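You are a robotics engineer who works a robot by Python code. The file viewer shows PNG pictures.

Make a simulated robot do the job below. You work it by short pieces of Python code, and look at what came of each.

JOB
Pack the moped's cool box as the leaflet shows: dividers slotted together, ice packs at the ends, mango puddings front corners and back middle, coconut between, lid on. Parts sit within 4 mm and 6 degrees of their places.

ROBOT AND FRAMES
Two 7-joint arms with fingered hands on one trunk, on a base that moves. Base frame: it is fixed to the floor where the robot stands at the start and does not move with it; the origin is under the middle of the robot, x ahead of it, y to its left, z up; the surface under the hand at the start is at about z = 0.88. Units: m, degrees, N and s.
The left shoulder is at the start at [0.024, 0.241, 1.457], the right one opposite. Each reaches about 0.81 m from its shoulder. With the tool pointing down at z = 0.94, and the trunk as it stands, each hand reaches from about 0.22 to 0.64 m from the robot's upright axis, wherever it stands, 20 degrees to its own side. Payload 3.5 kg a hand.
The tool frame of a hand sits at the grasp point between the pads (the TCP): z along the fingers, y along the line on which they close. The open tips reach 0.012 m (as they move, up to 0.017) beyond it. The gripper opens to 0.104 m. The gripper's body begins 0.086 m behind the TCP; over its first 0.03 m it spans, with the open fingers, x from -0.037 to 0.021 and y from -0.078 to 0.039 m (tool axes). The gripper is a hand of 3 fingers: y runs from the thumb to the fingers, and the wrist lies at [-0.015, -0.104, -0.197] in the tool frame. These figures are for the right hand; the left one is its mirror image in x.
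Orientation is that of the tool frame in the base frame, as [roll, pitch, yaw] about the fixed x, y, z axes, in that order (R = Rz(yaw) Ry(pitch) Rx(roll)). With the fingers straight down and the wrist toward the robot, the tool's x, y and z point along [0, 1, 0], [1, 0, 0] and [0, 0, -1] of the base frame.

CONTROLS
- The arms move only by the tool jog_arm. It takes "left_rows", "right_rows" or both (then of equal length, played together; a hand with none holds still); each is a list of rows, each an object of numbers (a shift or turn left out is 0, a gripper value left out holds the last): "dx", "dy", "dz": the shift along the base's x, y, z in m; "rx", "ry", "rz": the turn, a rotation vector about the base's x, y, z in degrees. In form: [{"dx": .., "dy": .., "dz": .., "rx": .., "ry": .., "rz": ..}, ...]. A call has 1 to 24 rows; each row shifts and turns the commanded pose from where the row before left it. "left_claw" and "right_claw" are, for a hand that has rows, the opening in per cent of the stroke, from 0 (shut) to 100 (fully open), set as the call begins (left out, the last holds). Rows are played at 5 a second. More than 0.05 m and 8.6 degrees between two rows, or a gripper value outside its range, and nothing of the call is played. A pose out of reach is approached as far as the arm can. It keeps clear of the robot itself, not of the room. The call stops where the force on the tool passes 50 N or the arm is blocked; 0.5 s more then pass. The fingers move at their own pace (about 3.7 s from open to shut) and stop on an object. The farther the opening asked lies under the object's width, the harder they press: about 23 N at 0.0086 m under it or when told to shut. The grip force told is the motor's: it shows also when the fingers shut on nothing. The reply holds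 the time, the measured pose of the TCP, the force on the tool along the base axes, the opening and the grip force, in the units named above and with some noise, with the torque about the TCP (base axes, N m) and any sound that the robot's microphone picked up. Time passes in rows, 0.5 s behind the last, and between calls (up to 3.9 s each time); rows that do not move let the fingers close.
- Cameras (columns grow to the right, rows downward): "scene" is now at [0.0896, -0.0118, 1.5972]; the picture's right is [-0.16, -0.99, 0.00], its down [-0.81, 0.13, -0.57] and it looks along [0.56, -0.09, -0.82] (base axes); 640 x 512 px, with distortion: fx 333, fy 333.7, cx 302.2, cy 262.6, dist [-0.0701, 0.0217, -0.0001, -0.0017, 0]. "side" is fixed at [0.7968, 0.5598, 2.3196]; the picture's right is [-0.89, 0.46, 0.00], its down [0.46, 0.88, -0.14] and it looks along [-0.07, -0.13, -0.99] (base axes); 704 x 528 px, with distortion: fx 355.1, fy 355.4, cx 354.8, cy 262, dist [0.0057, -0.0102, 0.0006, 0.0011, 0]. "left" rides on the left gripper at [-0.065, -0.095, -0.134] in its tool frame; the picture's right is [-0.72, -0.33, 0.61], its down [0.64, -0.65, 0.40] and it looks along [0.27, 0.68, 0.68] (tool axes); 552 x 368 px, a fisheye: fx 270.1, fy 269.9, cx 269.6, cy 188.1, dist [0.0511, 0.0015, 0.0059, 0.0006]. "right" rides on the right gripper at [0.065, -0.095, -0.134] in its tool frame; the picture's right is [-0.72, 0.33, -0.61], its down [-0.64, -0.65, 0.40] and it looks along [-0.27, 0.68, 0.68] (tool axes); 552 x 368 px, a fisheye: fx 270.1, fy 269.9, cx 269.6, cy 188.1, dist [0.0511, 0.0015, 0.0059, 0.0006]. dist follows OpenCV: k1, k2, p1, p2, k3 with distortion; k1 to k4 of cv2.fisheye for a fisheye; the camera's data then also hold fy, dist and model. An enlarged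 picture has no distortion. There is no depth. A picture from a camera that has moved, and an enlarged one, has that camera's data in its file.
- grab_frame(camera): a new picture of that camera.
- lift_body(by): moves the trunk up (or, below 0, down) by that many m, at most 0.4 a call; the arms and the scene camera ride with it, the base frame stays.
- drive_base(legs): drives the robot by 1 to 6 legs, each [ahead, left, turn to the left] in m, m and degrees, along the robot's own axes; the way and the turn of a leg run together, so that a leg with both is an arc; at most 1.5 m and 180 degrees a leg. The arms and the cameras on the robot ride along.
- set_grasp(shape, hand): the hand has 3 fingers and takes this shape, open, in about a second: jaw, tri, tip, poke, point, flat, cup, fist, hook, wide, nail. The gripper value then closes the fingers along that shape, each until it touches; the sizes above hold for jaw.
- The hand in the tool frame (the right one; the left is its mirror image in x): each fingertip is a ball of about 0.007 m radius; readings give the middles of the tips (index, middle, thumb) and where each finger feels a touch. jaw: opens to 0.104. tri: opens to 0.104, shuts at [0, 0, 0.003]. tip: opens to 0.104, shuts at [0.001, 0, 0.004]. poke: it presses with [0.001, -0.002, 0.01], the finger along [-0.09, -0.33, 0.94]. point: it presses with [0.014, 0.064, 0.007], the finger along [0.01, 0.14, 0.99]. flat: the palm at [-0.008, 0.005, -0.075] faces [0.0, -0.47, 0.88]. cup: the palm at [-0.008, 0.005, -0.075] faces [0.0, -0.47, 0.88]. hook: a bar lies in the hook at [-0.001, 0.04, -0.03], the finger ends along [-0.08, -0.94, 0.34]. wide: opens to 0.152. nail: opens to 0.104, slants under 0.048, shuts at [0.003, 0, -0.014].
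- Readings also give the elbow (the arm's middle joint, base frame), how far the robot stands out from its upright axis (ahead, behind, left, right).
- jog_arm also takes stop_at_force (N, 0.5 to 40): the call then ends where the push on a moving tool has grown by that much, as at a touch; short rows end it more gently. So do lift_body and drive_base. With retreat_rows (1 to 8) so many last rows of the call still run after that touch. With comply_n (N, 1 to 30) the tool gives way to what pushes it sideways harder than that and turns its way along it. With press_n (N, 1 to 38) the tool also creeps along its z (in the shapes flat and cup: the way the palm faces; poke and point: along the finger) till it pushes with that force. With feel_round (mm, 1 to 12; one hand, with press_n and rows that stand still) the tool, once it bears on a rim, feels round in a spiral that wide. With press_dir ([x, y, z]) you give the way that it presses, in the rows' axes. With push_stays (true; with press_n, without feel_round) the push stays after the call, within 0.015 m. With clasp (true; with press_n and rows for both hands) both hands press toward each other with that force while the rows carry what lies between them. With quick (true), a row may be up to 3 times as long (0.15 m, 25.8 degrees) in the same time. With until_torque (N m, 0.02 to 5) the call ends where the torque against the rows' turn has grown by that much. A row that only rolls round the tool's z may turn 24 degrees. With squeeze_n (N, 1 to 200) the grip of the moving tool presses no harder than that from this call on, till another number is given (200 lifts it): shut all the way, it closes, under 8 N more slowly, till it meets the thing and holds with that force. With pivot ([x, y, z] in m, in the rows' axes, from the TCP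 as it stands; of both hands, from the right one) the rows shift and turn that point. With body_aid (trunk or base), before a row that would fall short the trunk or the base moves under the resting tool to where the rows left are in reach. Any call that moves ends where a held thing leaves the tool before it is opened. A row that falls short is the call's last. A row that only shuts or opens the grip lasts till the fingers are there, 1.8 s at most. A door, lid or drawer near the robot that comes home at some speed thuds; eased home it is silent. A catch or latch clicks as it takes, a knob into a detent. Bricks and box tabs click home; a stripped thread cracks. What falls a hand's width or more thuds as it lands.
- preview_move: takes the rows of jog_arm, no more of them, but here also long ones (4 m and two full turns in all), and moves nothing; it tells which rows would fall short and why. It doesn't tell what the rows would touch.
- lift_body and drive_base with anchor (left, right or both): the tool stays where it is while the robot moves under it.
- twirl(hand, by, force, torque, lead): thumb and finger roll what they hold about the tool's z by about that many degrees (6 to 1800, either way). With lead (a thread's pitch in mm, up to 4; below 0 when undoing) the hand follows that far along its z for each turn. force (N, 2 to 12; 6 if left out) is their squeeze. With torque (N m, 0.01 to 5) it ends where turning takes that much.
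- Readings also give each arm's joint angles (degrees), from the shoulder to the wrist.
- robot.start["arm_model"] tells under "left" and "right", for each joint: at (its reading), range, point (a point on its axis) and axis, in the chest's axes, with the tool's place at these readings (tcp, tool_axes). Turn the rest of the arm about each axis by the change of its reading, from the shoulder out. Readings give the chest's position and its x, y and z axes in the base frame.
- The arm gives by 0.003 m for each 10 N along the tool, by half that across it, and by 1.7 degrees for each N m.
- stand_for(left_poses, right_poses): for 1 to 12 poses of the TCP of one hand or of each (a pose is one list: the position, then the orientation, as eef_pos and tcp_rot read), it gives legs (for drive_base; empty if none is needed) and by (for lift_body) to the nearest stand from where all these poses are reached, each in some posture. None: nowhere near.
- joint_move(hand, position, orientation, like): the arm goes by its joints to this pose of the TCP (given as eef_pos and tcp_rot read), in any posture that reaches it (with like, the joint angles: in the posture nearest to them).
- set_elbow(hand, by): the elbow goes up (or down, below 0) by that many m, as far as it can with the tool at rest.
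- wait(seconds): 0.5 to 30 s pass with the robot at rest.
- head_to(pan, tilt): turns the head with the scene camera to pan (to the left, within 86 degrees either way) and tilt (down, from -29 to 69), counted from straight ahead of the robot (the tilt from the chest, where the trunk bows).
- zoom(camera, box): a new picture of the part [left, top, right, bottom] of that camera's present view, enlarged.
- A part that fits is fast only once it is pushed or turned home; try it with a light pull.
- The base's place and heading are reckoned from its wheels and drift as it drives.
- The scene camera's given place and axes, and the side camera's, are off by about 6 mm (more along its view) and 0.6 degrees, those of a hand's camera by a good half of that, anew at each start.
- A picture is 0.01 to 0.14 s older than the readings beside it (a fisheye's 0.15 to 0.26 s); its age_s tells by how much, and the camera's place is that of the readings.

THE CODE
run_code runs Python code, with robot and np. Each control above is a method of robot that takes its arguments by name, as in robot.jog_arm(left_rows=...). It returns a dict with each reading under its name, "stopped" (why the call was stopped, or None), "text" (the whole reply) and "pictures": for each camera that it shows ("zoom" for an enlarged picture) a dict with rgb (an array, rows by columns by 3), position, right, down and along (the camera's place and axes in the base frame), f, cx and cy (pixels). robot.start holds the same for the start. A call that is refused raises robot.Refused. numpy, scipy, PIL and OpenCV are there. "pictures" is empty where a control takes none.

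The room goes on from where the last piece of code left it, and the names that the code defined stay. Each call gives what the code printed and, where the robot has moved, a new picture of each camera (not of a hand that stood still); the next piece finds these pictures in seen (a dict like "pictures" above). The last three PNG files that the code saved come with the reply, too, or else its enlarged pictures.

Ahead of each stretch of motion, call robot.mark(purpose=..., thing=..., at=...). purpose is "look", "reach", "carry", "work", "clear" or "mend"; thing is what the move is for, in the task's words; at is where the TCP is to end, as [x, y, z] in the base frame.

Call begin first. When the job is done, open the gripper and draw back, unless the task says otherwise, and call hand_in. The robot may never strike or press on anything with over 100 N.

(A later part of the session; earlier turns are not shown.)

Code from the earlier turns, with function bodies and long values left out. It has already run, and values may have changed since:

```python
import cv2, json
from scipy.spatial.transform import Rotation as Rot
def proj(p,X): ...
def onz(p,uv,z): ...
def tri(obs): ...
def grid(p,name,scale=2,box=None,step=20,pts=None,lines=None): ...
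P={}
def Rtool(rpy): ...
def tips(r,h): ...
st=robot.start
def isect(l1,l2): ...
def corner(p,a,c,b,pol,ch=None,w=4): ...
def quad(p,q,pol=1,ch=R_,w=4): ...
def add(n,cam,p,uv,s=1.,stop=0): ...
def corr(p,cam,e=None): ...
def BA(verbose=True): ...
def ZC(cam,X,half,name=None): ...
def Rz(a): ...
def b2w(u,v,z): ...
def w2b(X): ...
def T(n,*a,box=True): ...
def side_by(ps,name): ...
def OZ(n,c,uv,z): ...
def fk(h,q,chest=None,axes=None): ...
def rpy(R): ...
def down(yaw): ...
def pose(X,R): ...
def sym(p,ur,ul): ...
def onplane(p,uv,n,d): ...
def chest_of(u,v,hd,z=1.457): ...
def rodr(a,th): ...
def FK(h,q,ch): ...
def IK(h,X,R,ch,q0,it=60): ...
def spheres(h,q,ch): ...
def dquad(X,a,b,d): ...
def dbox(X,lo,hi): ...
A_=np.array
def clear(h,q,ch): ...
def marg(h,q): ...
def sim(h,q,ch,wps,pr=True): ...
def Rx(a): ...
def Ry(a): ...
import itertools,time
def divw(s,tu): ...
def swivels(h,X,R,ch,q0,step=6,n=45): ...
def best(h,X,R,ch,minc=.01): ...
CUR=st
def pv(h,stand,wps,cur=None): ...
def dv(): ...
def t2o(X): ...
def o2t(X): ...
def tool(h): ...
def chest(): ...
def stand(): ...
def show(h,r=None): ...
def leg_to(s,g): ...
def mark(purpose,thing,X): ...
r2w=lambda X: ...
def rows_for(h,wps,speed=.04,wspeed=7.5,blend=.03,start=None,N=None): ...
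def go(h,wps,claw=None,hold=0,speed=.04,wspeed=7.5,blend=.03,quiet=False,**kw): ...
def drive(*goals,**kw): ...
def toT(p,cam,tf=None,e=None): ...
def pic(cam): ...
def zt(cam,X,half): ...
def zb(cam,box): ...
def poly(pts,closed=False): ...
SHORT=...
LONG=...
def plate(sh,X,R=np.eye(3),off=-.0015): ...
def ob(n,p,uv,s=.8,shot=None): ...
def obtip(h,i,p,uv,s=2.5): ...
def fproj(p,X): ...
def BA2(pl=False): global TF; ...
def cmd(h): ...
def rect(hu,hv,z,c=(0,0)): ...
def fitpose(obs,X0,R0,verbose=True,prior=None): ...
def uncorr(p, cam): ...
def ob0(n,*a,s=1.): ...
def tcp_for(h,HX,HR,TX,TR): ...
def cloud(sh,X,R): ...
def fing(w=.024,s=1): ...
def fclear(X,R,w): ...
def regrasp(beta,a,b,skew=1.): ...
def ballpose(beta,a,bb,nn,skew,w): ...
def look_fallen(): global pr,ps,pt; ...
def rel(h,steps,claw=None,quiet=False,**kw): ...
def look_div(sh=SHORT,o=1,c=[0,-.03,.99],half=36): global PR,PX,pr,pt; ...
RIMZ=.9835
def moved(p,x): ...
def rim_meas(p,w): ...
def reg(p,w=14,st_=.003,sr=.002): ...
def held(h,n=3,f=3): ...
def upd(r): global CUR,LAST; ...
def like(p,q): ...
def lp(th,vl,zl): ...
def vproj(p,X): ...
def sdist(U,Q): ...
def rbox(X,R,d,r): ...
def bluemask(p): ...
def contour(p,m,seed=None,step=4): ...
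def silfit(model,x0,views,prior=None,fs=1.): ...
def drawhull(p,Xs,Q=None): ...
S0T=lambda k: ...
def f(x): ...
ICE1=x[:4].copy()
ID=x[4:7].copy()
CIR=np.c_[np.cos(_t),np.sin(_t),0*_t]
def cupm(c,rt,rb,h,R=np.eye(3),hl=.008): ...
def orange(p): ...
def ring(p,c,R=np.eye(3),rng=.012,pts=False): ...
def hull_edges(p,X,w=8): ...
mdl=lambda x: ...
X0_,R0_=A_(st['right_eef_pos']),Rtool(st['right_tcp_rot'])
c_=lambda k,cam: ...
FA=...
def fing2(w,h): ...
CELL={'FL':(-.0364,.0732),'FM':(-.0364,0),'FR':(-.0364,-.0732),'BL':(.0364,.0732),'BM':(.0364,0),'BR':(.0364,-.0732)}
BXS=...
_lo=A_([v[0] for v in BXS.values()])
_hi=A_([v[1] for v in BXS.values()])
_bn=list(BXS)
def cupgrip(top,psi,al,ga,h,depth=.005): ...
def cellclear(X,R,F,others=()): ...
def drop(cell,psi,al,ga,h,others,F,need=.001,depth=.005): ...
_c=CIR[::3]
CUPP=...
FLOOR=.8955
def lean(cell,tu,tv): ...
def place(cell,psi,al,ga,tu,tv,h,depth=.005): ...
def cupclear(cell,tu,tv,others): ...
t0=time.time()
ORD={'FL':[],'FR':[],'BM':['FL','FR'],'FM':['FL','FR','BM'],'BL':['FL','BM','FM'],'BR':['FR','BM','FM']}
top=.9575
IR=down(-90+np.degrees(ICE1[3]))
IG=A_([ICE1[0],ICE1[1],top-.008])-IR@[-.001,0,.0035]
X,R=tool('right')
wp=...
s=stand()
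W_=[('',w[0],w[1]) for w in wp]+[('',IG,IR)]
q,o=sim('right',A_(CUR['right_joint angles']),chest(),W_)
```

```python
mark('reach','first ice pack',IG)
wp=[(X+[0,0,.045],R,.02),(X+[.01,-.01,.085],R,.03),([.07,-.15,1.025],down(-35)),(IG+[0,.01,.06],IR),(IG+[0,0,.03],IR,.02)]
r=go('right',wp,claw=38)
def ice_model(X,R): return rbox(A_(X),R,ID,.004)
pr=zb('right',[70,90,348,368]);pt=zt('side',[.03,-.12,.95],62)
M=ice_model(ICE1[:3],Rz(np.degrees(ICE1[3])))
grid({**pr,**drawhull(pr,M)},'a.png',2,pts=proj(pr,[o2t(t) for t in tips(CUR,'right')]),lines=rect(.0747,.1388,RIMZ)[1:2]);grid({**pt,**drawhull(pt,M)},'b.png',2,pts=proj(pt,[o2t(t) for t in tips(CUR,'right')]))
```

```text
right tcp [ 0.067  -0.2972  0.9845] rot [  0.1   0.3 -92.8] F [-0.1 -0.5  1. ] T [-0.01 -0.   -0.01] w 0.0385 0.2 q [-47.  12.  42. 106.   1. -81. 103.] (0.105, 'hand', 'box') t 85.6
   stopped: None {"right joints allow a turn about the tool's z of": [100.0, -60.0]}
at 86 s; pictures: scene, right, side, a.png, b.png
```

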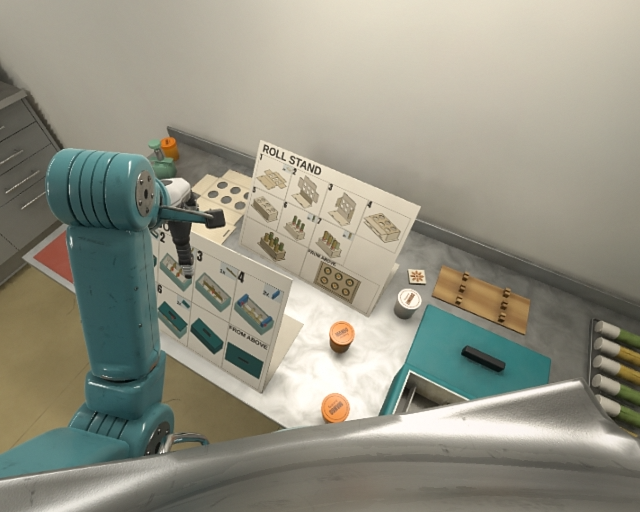

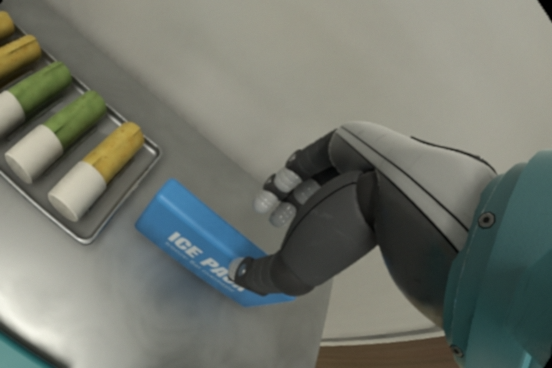

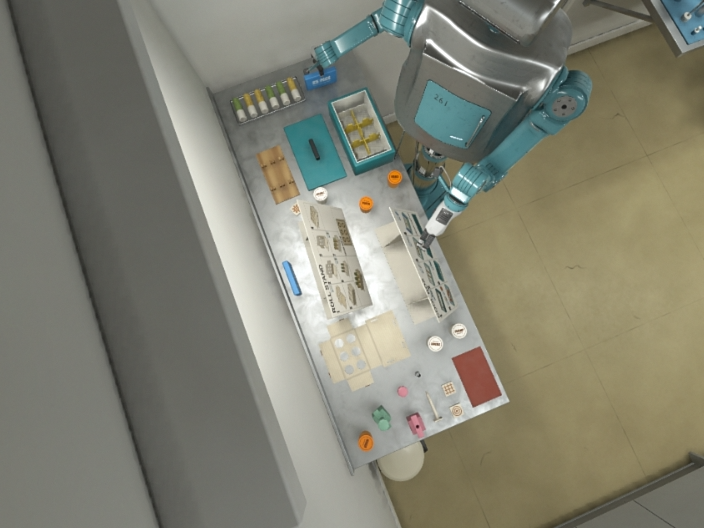

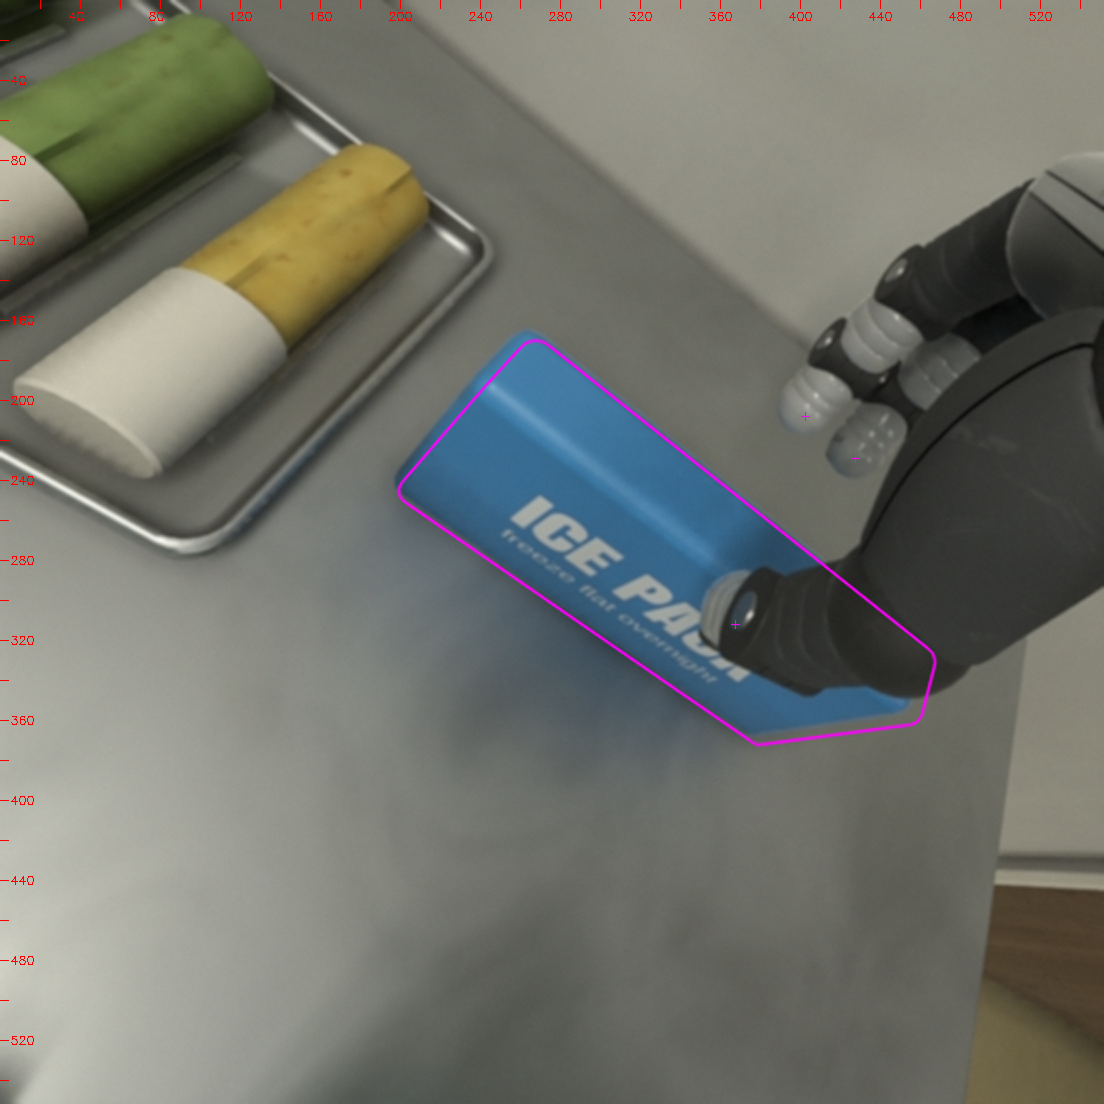

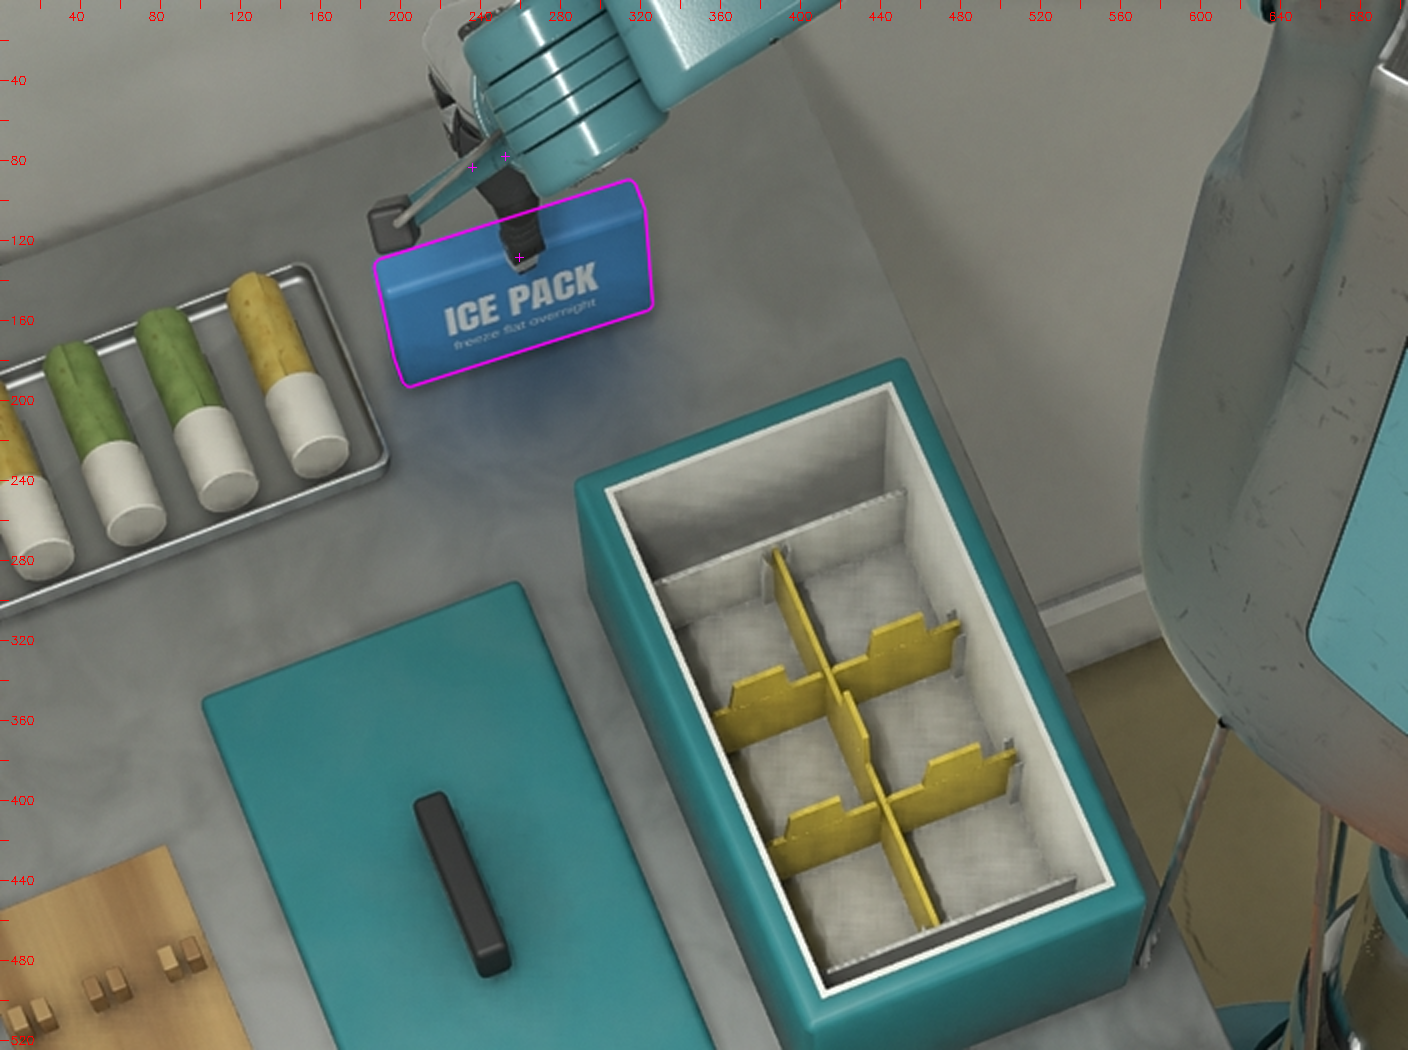

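```python
x,e=silfit(lambda x:ice_model(x[:3],Rz(np.degrees(x[3]))),ICE1,[(pr,contour(pr,bluemask(pr)))],lambda x:A_([(x[2]-.919)/.0003]));print(x,e)
IG=A_([x[0],x[1],x[2]+ID[2]/2-.0085])-IR@[-.001,0,.0035];print(IG)
r=go('right',[(IG,IR,.01)])
r=go('right',[tool('right')],claw=0,hold=3,squeeze_n=12);print(CUR['right_fingertips'])
if held('right'):
    X,R=tool('right');INH=(R.T@(x[:3]-X),R.T@Rz(np.degrees(x[3])))
    mark('carry','first ice pack',[0,-.123,.996])
    r=go('right',[(X+[0,0,.025],R,.008)])
def fit_ice_hand(h,extra=(),name='a.png'):
    global INH,pr
    X,R=tool(h);pr=zb(h,[70,90,348,368] if h=='right' else [200,90,478,368]);X0=X+R@INH[0];R0=R@INH[1]
    V=[(p,contour(p,bluemask(p),X0)) for p in[pr,*extra]];m=lambda x:ice_model(x[:3],Rot.from_rotvec(x[3:]).as_matrix()@R0)
    x,e=silfit(m,np.r_[X0,0,0,0],V);HR=Rot.from_rotvec(x[3:]).as_matrix()@R0;print('ice',x[:3],Rot.from_matrix(HR).as_euler('xyz',degrees=True),'moved',(x[:3]-X0)*1000,np.degrees(x[3:]),e)
    side_by([drawhull(p,m(x),Q) for p,Q in V],name);INH=(R.T@(x[:3]-X),R.T@HR);return x[:3],HR
HX,HR=fit_ice_hand('right',[zt('side',[.065,-.3,.95],28)])
```

```text
[ 0.067  -0.3009  0.9171 -0.0523] 0.4891721208966473
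[ 0.068  -0.301   0.9508]
right tcp [ 0.066  -0.302   0.9506] rot [  0.3  -0.1 -92.7] F [-0.5  1.  -0.4] T [-0.02  0.03 -0.01] w 0.0385 0.1 q [-43.  12.  39.  98.  -2. -76. 104.] (0.092, 'hand', 'box') t 86.9
   stopped: None {"right joints allow a turn about the tool's z of": [150.0, -70.0]}
right tcp [ 0.0661 -0.3021  0.9506] rot [  0.3  -0.1 -92.7] F [0.9 0.9 0.4] T [0.01 0.   0.04] w 0.0169 12.0 q [-43.  12.  39.  98.  -2. -76. 104.] (0.092, 'hand', 'box') t 88.9
   stopped: None {'left_mean force': [-0.18, -0.01, -0.05], 'right_mean force': [-0.09, 0.17, 0.01], 'right_touch': [[0.0067, 0.0096, 0.0046], [-0.0108, 0.0102, 0.0039], [-0.0003, -0.0131, 0.0026]], "right joints allow a turn about the tool's z of": [150.0, -70.0]}
[[0.0066, 0.0149, 0.0036], [-0.0113, 0.0149, 0.004], [0.0002, -0.0172, 0.0029]]
right tcp [ 0.0685 -0.3002  0.9747] rot [  0.3  -0.1 -92.7] F [-0.2  1.1 -3.3] T [-0.03  0.01  0.02] w 0.0169 12.1 q [-46.  13.  41. 104.   0. -79. 104.] (0.101, 'hand', 'box') t 90.3
   stopped: None {'right_touch': [[0.0065, 0.0091, 0.0044], [-0.0102, 0.0094, 0.0039], [0.0003, -0.0127, 0.0033]], "right joints allow a turn about the tool's z of": [160.0, -60.0]}
ice [ 0.0646 -0.2998  0.9351] [-10.0708   1.0198  -3.4076] moved [-4.7396 -0.7939 -6.103 ] [-9.998   1.5782 -0.3199] 7.860908543888225
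at 90 s; pictures: scene, right, side, a.png
```

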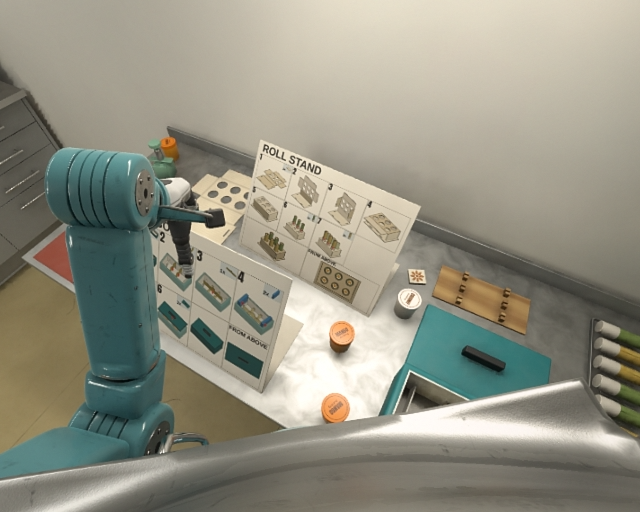

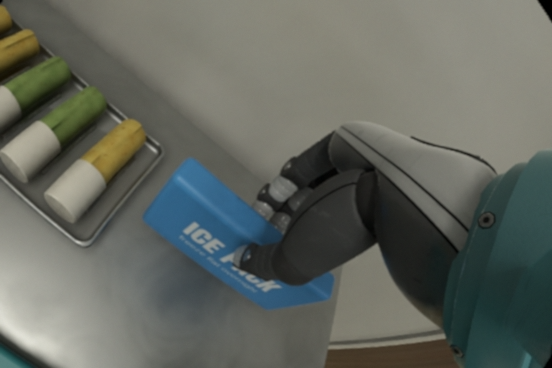

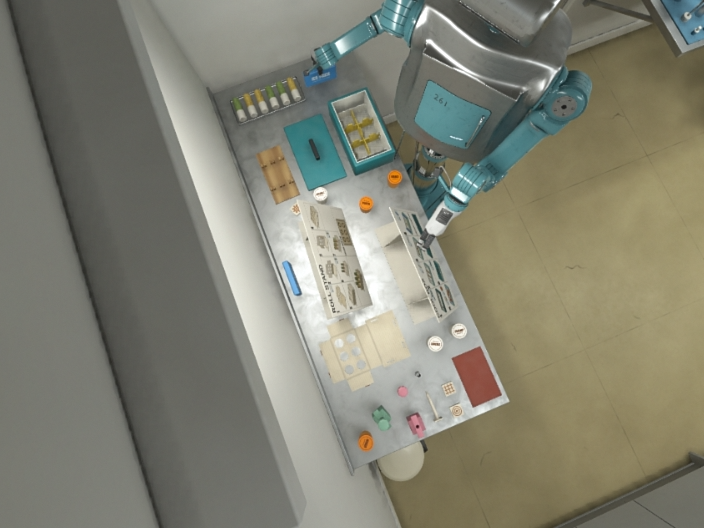

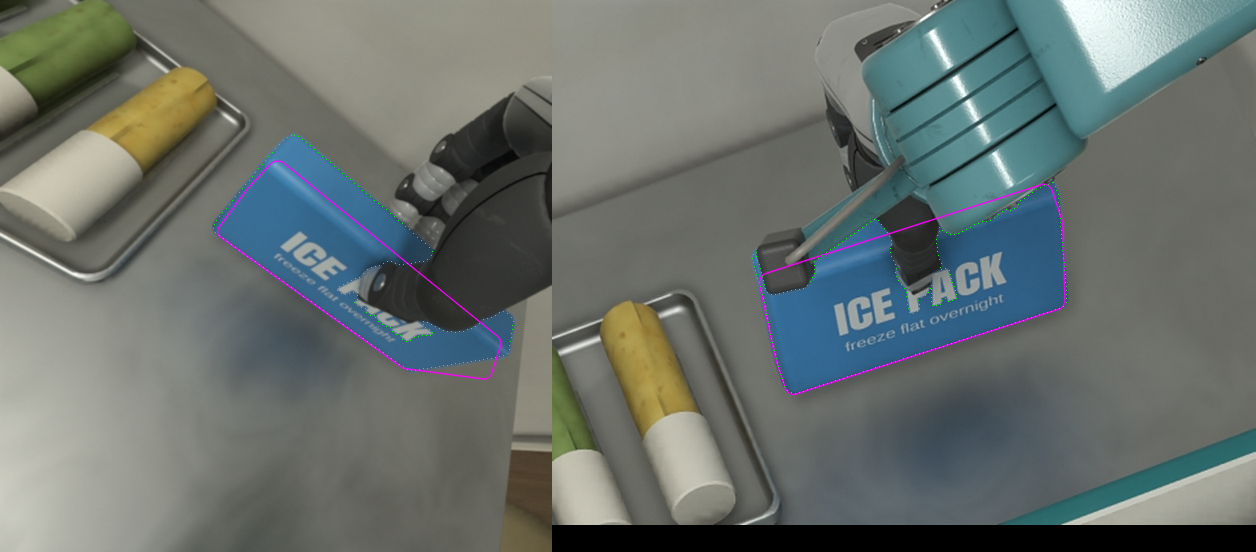

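```python
def bluemask(p):
    im=cv2.GaussianBlur(p['rgb'],(0,0),.8).astype(float);m=((im[...,2]-im[...,0])/(im[...,2]+im[...,0]+10)>.22)&(im[...,2]>im[...,1]*1.19)
    return cv2.morphologyEx(m.astype(np.uint8),cv2.MORPH_OPEN,np.ones((5,5),np.uint8))>0
def ccontour(p,m,seed):
    Q=contour(p,m,seed,2);return Q[sdist(Q,Q)>-1.6]
def fit_ice_hand(h,extra=(),name='a.png',doreg=False):
    global INH,pr
    X,R=tool(h);pr=zb(h,[70,90,348,368] if h=='right' else [200,90,478,368]);X0=X+R@INH[0];R0=R@INH[1]
    if doreg:pr=reg(pr)
    V=[(p,ccontour(p,bluemask(p),X0)) for p in[pr,*extra]];m=lambda x:ice_model(x[:3],Rot.from_rotvec(x[3:]).as_matrix()@R0)
    x,e=silfit(m,np.r_[X0,0,0,0],V);HR=Rot.from_rotvec(x[3:]).as_matrix()@R0;print('ice',x[:3],Rot.from_matrix(HR).as_euler('xyz',degrees=True),'moved',(x[:3]-X0)*1000,np.degrees(x[3:]),e)
    side_by([drawhull(p,m(x),Q) for p,Q in V],name);INH=(R.T@(x[:3]-X),R.T@HR);return x[:3],HR
X,R=tool('right');INH=(R.T@A_([0,0,-.033]),R.T@Rz(-3))
HX,HR=fit_ice_hand('right',[zt('side',[.065,-.3,.95],28)],'b.png')
TX,TR=tcp_for('right',HX,HR,[0,-.123,RIMZ+.012+ID[2]/2],np.eye(3));print(TX)
if np.degrees(np.linalg.norm(Rot.from_matrix(TR@R.T).as_rotvec()))<9:
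    r=go('right',[(X+[0,.02,.08],R),([.035,-.21,TX[2]+.012],TR),(TX,TR)],speed=.028)
    HX,HR=fit_ice_hand('right',[reg(zt('side',[0,-.05,1.0],42),st_=.001,sr=.0005)],'a.png',True)
```

```text
ice [ 0.0643 -0.3025  0.9422] [ 3.4665  0.054  -2.9116] moved [-4.1413 -2.294   0.4594] [ 3.4647 -0.1248  0.0867] 0.7872177852127891
[ 0.004  -0.1185  1.0665]
right tcp [ 0.0029 -0.1188  1.0678] rot [  0.2  -3.6 -90. ] F [ 0.2 -0.1 -3.1] T [ 0.01 -0.01  0.02] w 0.0169 12.2 q [ -48.    2.   14.  142.  -25. -112.  112.] (0.13, 'hand', 'box') t 92.9
   stopped: None {'right_touch': [[0.0071, 0.0096, 0.0043], [-0.0111, 0.0105, 0.004], [-0.0007, -0.0129, 0.0036]], "right joints allow a turn about the tool's z of": [10.0, -20.0]}
reg side 85 shift mm [-0.1 -0.6 -0.3] rot [-0.  0.  0.] rms px 0.03
reg right 41 shift mm [-0.8 -5.5  0.9] rot [-0.01  0.    0.02] rms px 0.07
ice [ 0.002  -0.1265  1.0387] [-3.1413  0.5134 -0.3137] moved [ 3.1435 -3.2228  3.1825] [-3.1056  0.3886 -0.0631] 0.6319406886511487
at 93 s; pictures: scene, right, side, b.png, a.png
```

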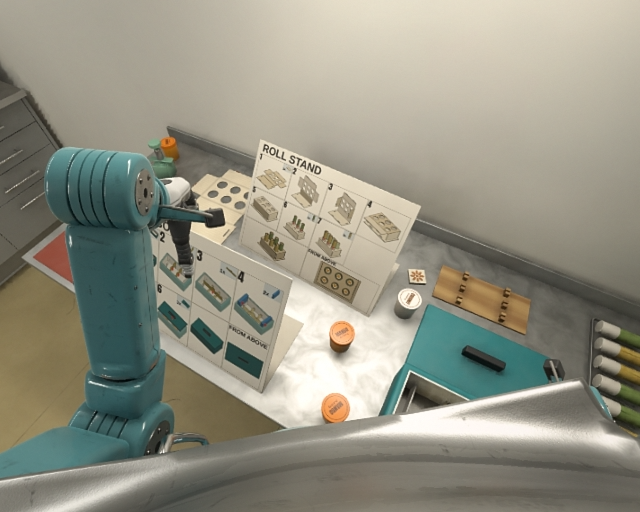

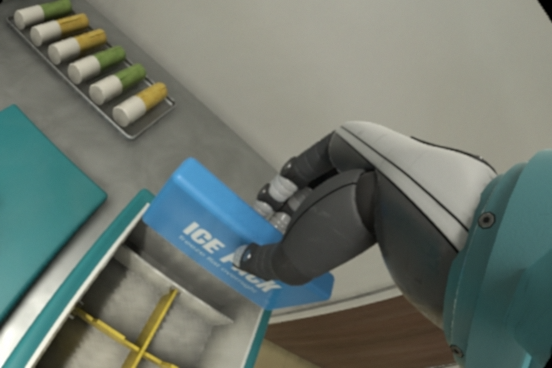

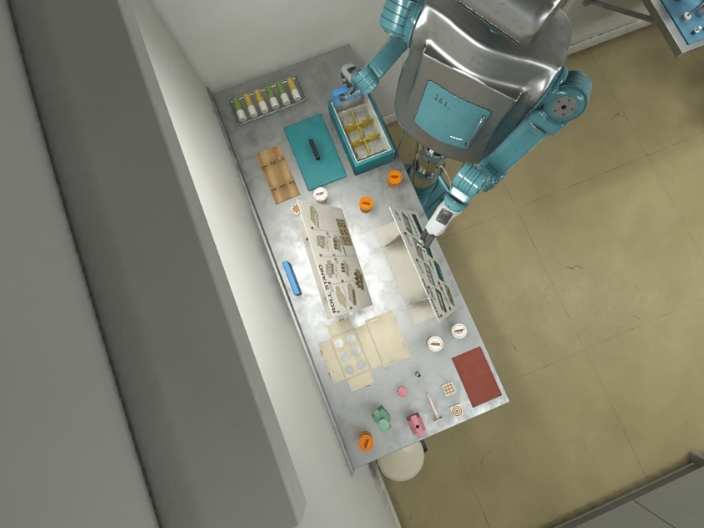

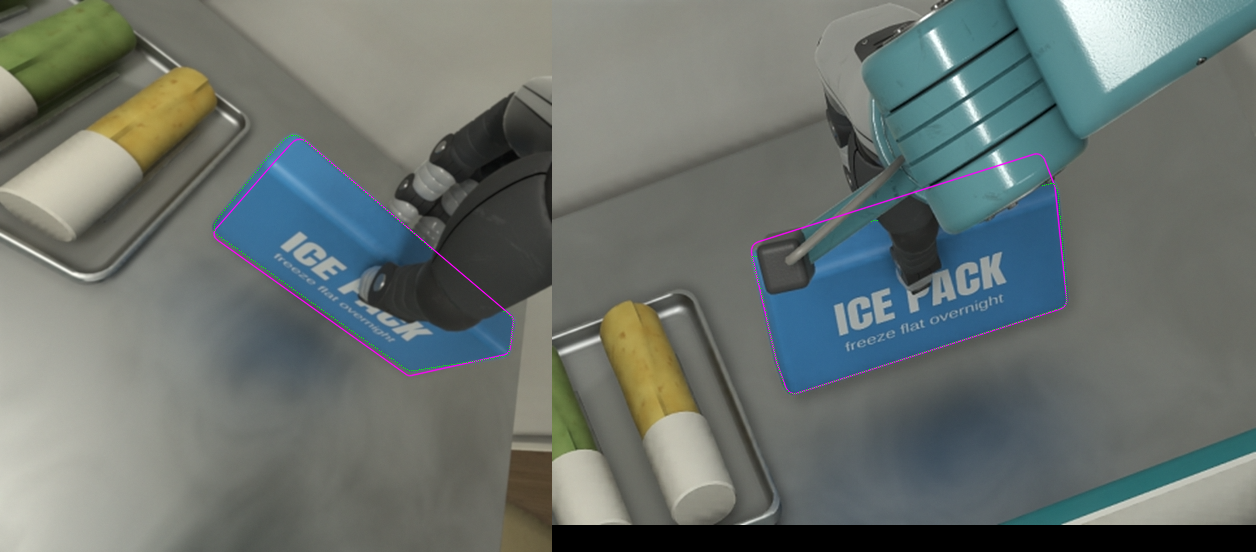

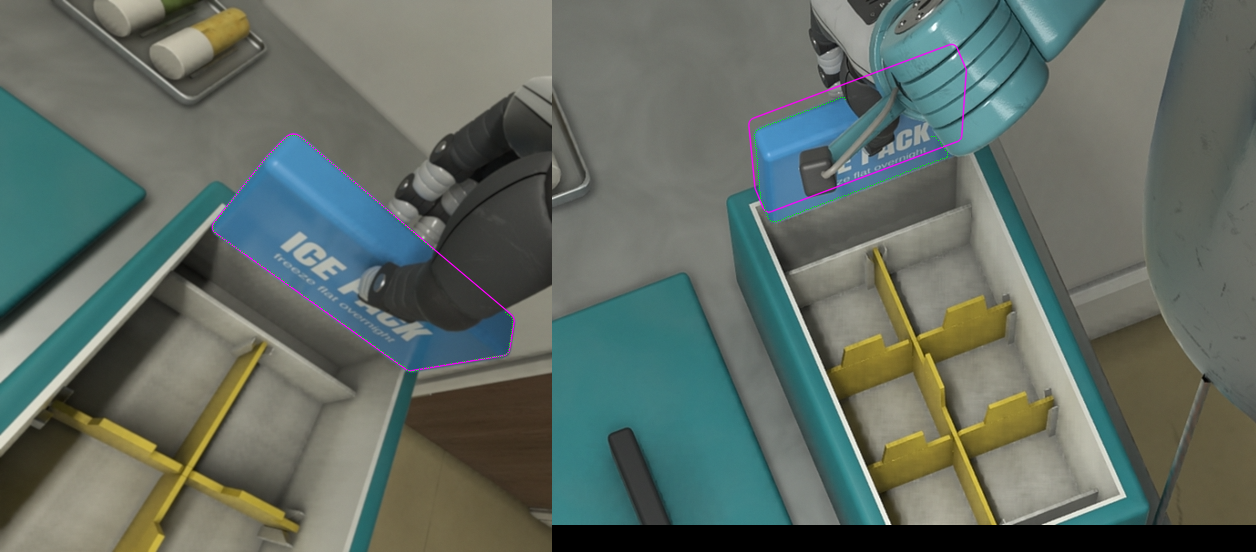

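```python
HX,HR=fit_ice_hand('right',[],'c.png')
PTREG=reg(zt('side',[0,0,.98],45),st_=.001,sr=.0005)
zs_=lambda X,half:like(zt('side',X,half),PTREG)
pt=zs_([0,-.09,1.0],26);Q=ccontour(pt,bluemask(pt),HX)
x,e=silfit(lambda x:ice_model(HX+np.r_[x,0],HR),[0,0],[(pt,Q)]);print('side offset',x,e)
GRID=plate(SHORT,[0,-.0366,FLOOR],Rz(90),.0015)+plate(LONG,[0,0,FLOOR],np.eye(3),.0015)+poly([[-.071,-.108,FLOOR],[-.071,-.108,.9405],[.071,-.108,.9405],[.071,-.108,FLOOR]],True)+rect(.0747,.1388,RIMZ)[1:2]+poly([[.0747,-.1388,RIMZ],[.0747,0,RIMZ]])+poly([[-.0747,-.1388,RIMZ],[-.0747,0,RIMZ]])
grid({**pr,**drawhull(pr,ice_model(HX,HR))},'a.png',2,lines=GRID);grid({**pt,**drawhull(pt,ice_model(HX,HR))},'b.png',2,lines=GRID)
```

```text
ice [ 0.0028 -0.121   1.0378] [-3.1865  0.4077 -0.3738] moved [ 0.8608  5.5672 -0.8504] [-0.0458 -0.1054 -0.0598] 0.26450522753996353
reg side 122 shift mm [-0.2 -0.8 -0.3] rot [-0.  0.  0.] rms px 0.04
side offset [-0.0014  0.0018] 0.5526666428012277
at 93 s; pictures: c.png, a.png, b.png
```

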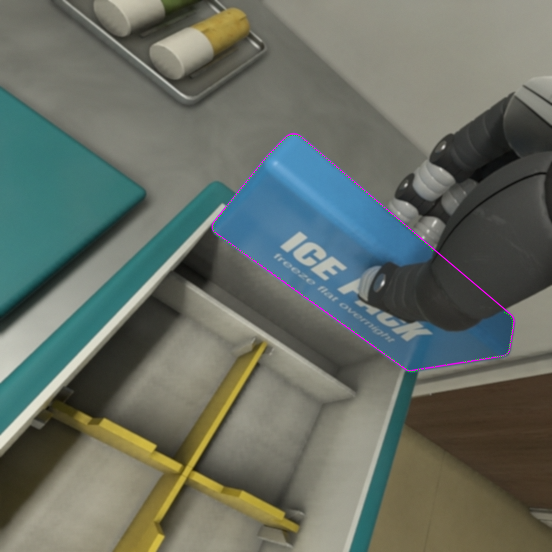

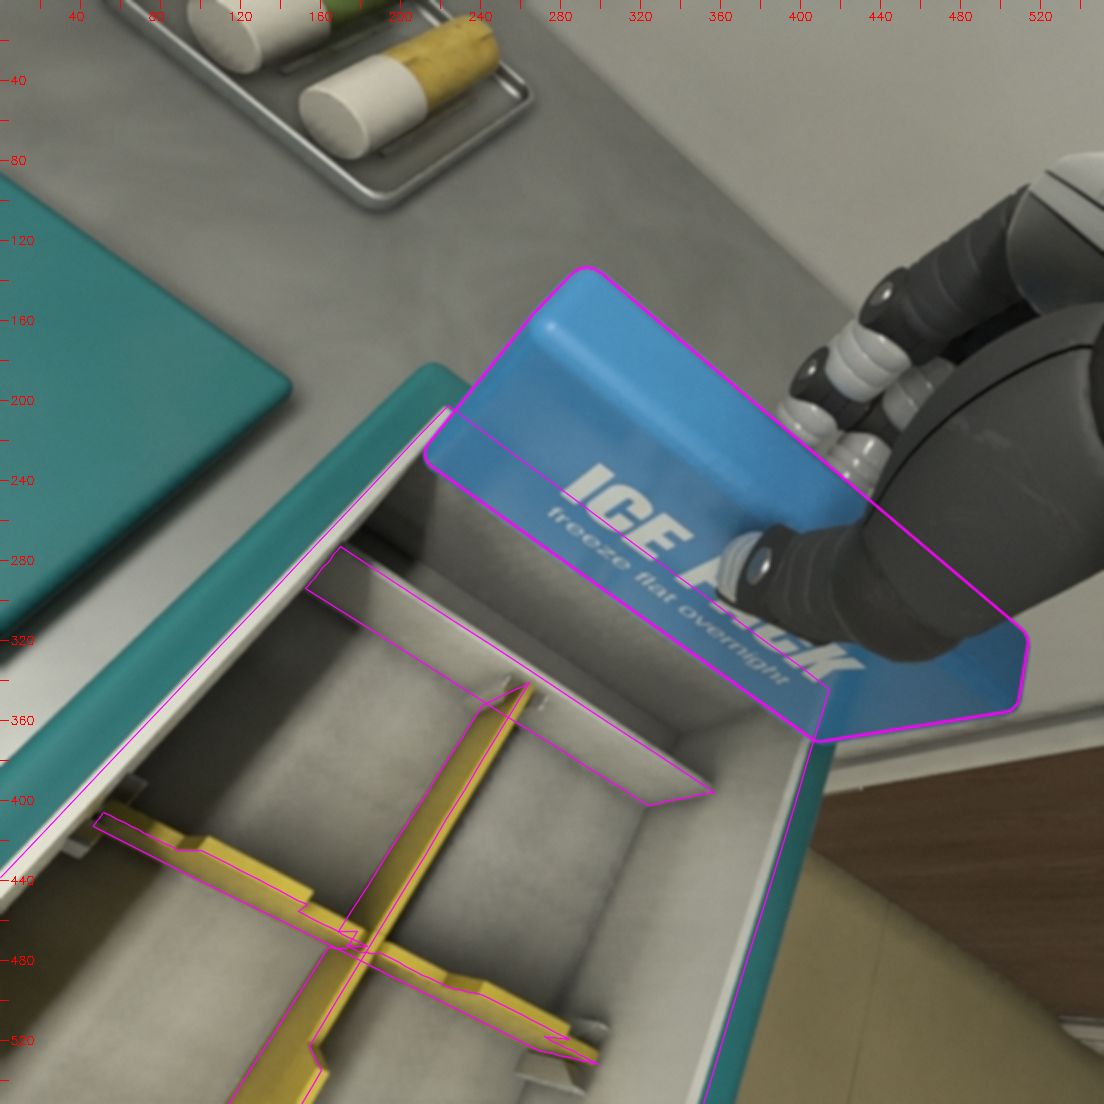

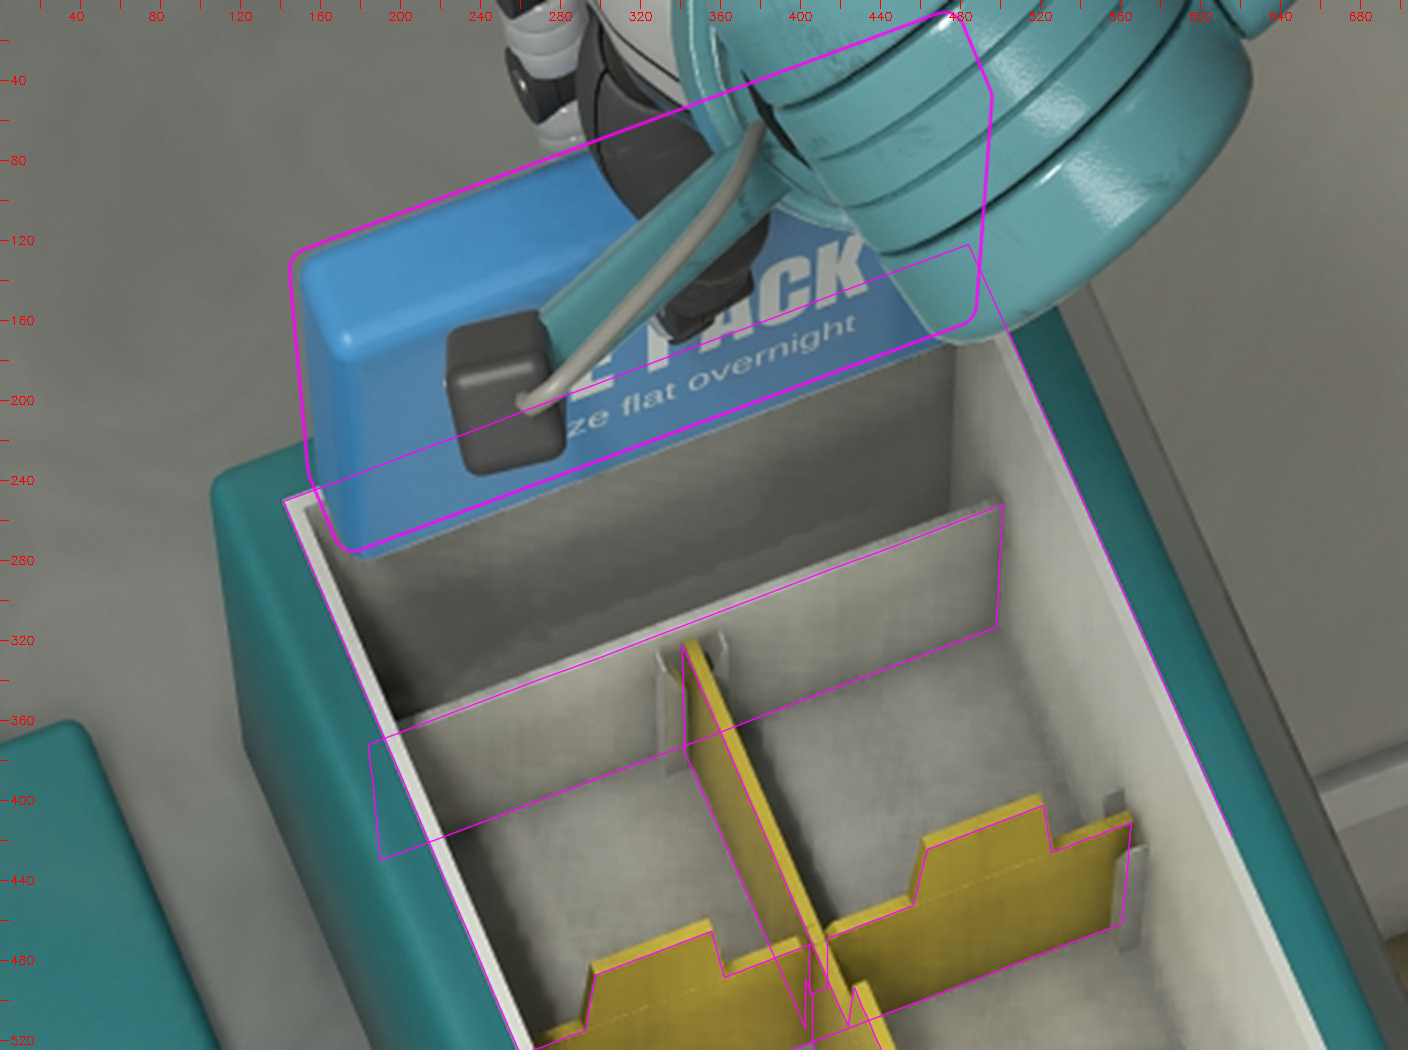

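```python
HX=A_([.0017,-.1201,1.0372])
ip=lambda v,zb_:tcp_for('right',HX,HR,[0,v,zb_+ID[2]/2],np.eye(3))
wp=[ip(-.121,.991)+(.004,),ip(-.121,.976)+(.005,),ip(-.1238,.955)+(.005,),ip(-.1238,.9265)+(.005,)];print([w[0] for w in wp])
r=go('right',wp,wspeed=2,stop_at_force=3,blend=.015)
X,R=tool('right');M=ice_model(X+R@INH[0],R@INH[1])
pr=zb('right',[70,90,348,368]);pt=zs_([0,-.09,.97],26)
grid(pr,'a.png',2,lines=GRID[-7:]);grid(pt,'b.png',2)
```

```text
[array([ 0.001 , -0.1214,  1.0603]), array([ 0.001 , -0.1214,  1.0453]), array([ 0.001 , -0.1242,  1.0243]), array([ 0.001 , -0.1242,  0.9958])]
right tcp [ 0.0009 -0.1249  0.9953] rot [  0.8  -0.7 -89.8] F [-0.3 -0.2 -2. ] T [-0.    0.03 -0.01] w 0.0174 12.3 q [-49.   5.  12. 128. -20. -99. 123.] (0.06, 'hand', 'box') t 96.8
   stopped: None {'right_touch': [[0.0061, 0.01, 0.0039], [-0.0106, 0.0099, 0.0039], [-0.0001, -0.0134, 0.0027]], "right joints allow a turn about the tool's z of": [30.0, -40.0]}
at 97 s; pictures: scene, right, side, a.png, b.png
```

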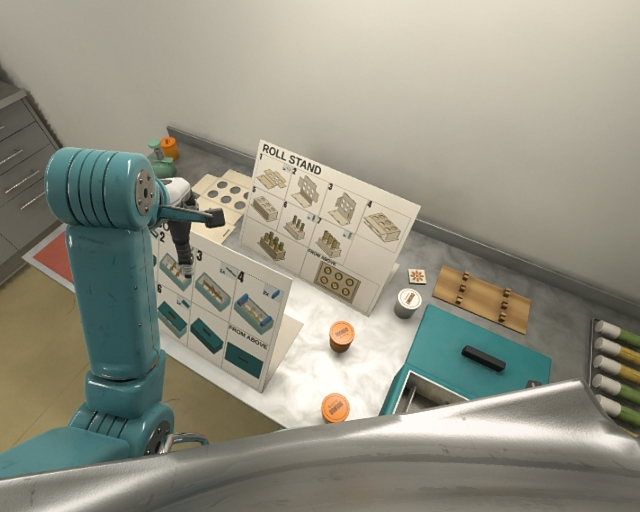

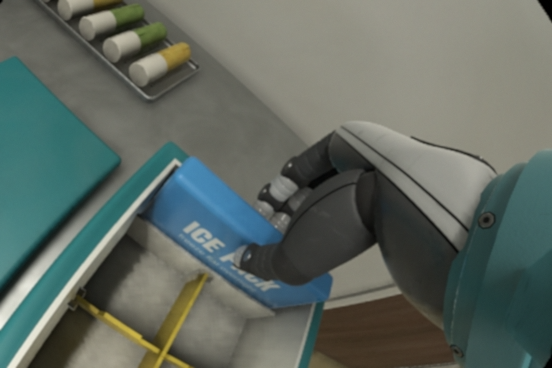

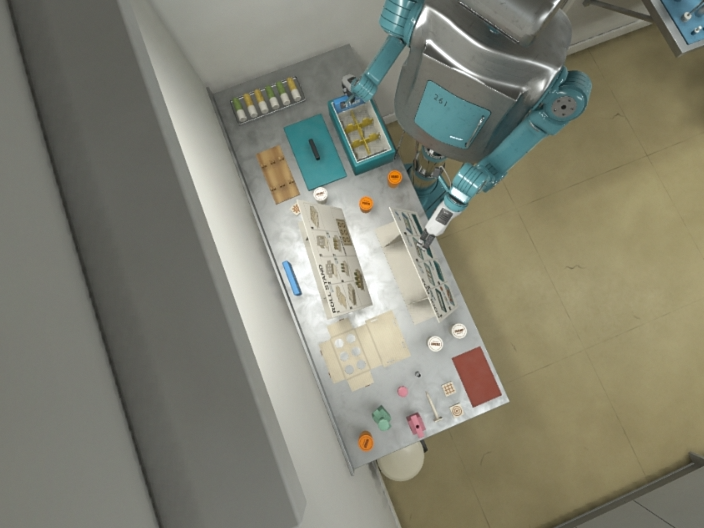

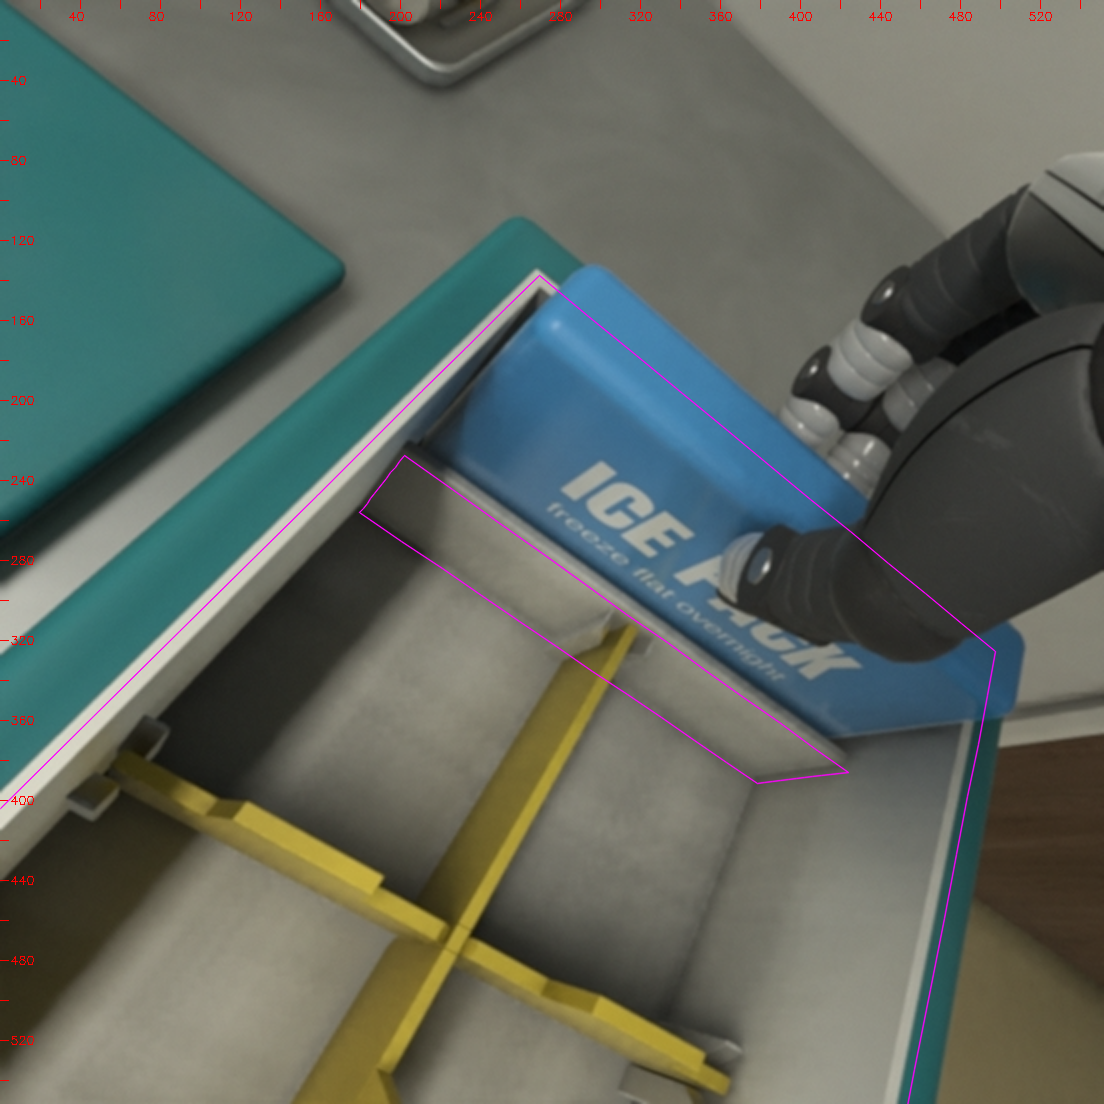

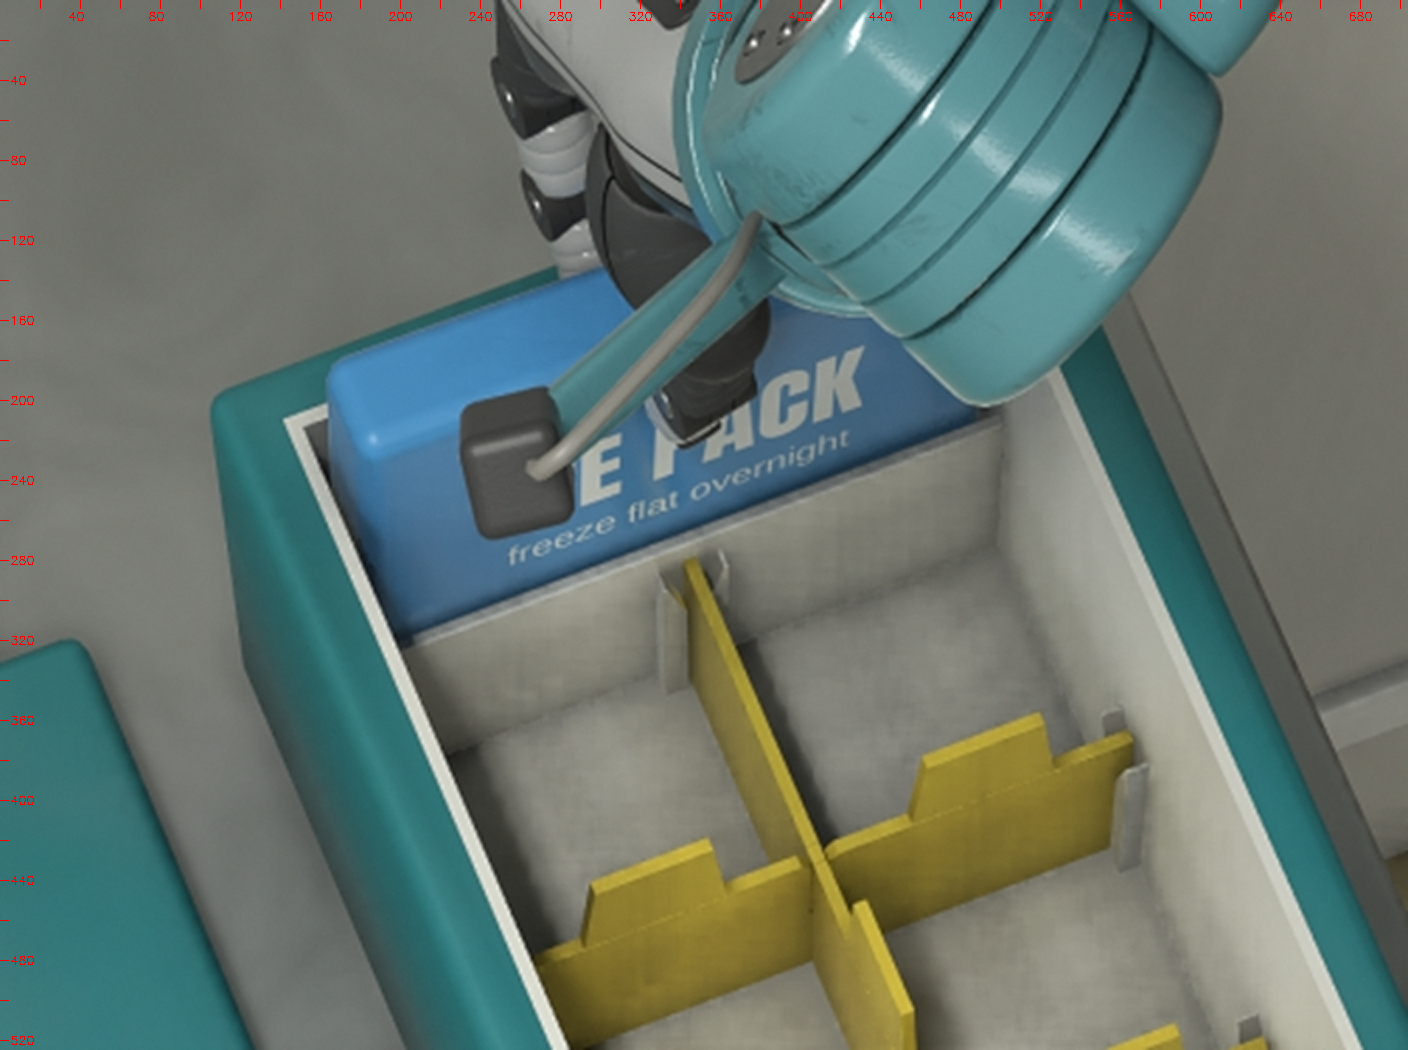

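```python
mark('clear','first ice pack',[0,-.124,1.03])
X,R=tool('right')
r=go('right',[(X,R)],claw=27,hold=1)
pt=zs_([0,-.06,.96],34);M=ice_model([0,-.1232,FLOOR+ID[2]/2],np.eye(3));pr=zb('right',[70,90,348,368])
side_by([drawhull(pr,M),drawhull(pt,M)],'a.png')
grid(zt('side',[.30,1.03,.92],75),'b.png',2)
```

```text
right tcp [ 0.0011 -0.1255  0.9958] rot [  0.8  -0.7 -89.8] F [ 0.2 -0.6  0.6] T [0.01 0.   0.01] w 0.0292 0.0 q [-49.   5.  12. 128. -20. -99. 122.] (0.061, 'hand', 'box') t 98.4
   stopped: None {'left_mean force': [-0.03, 0.05, 0.08], 'right_mean force': [0.05, -0.01, -0.61], "right joints allow a turn about the tool's z of": [30.0, -40.0]}
at 98 s; pictures: scene, right, side, a.png, b.png
```

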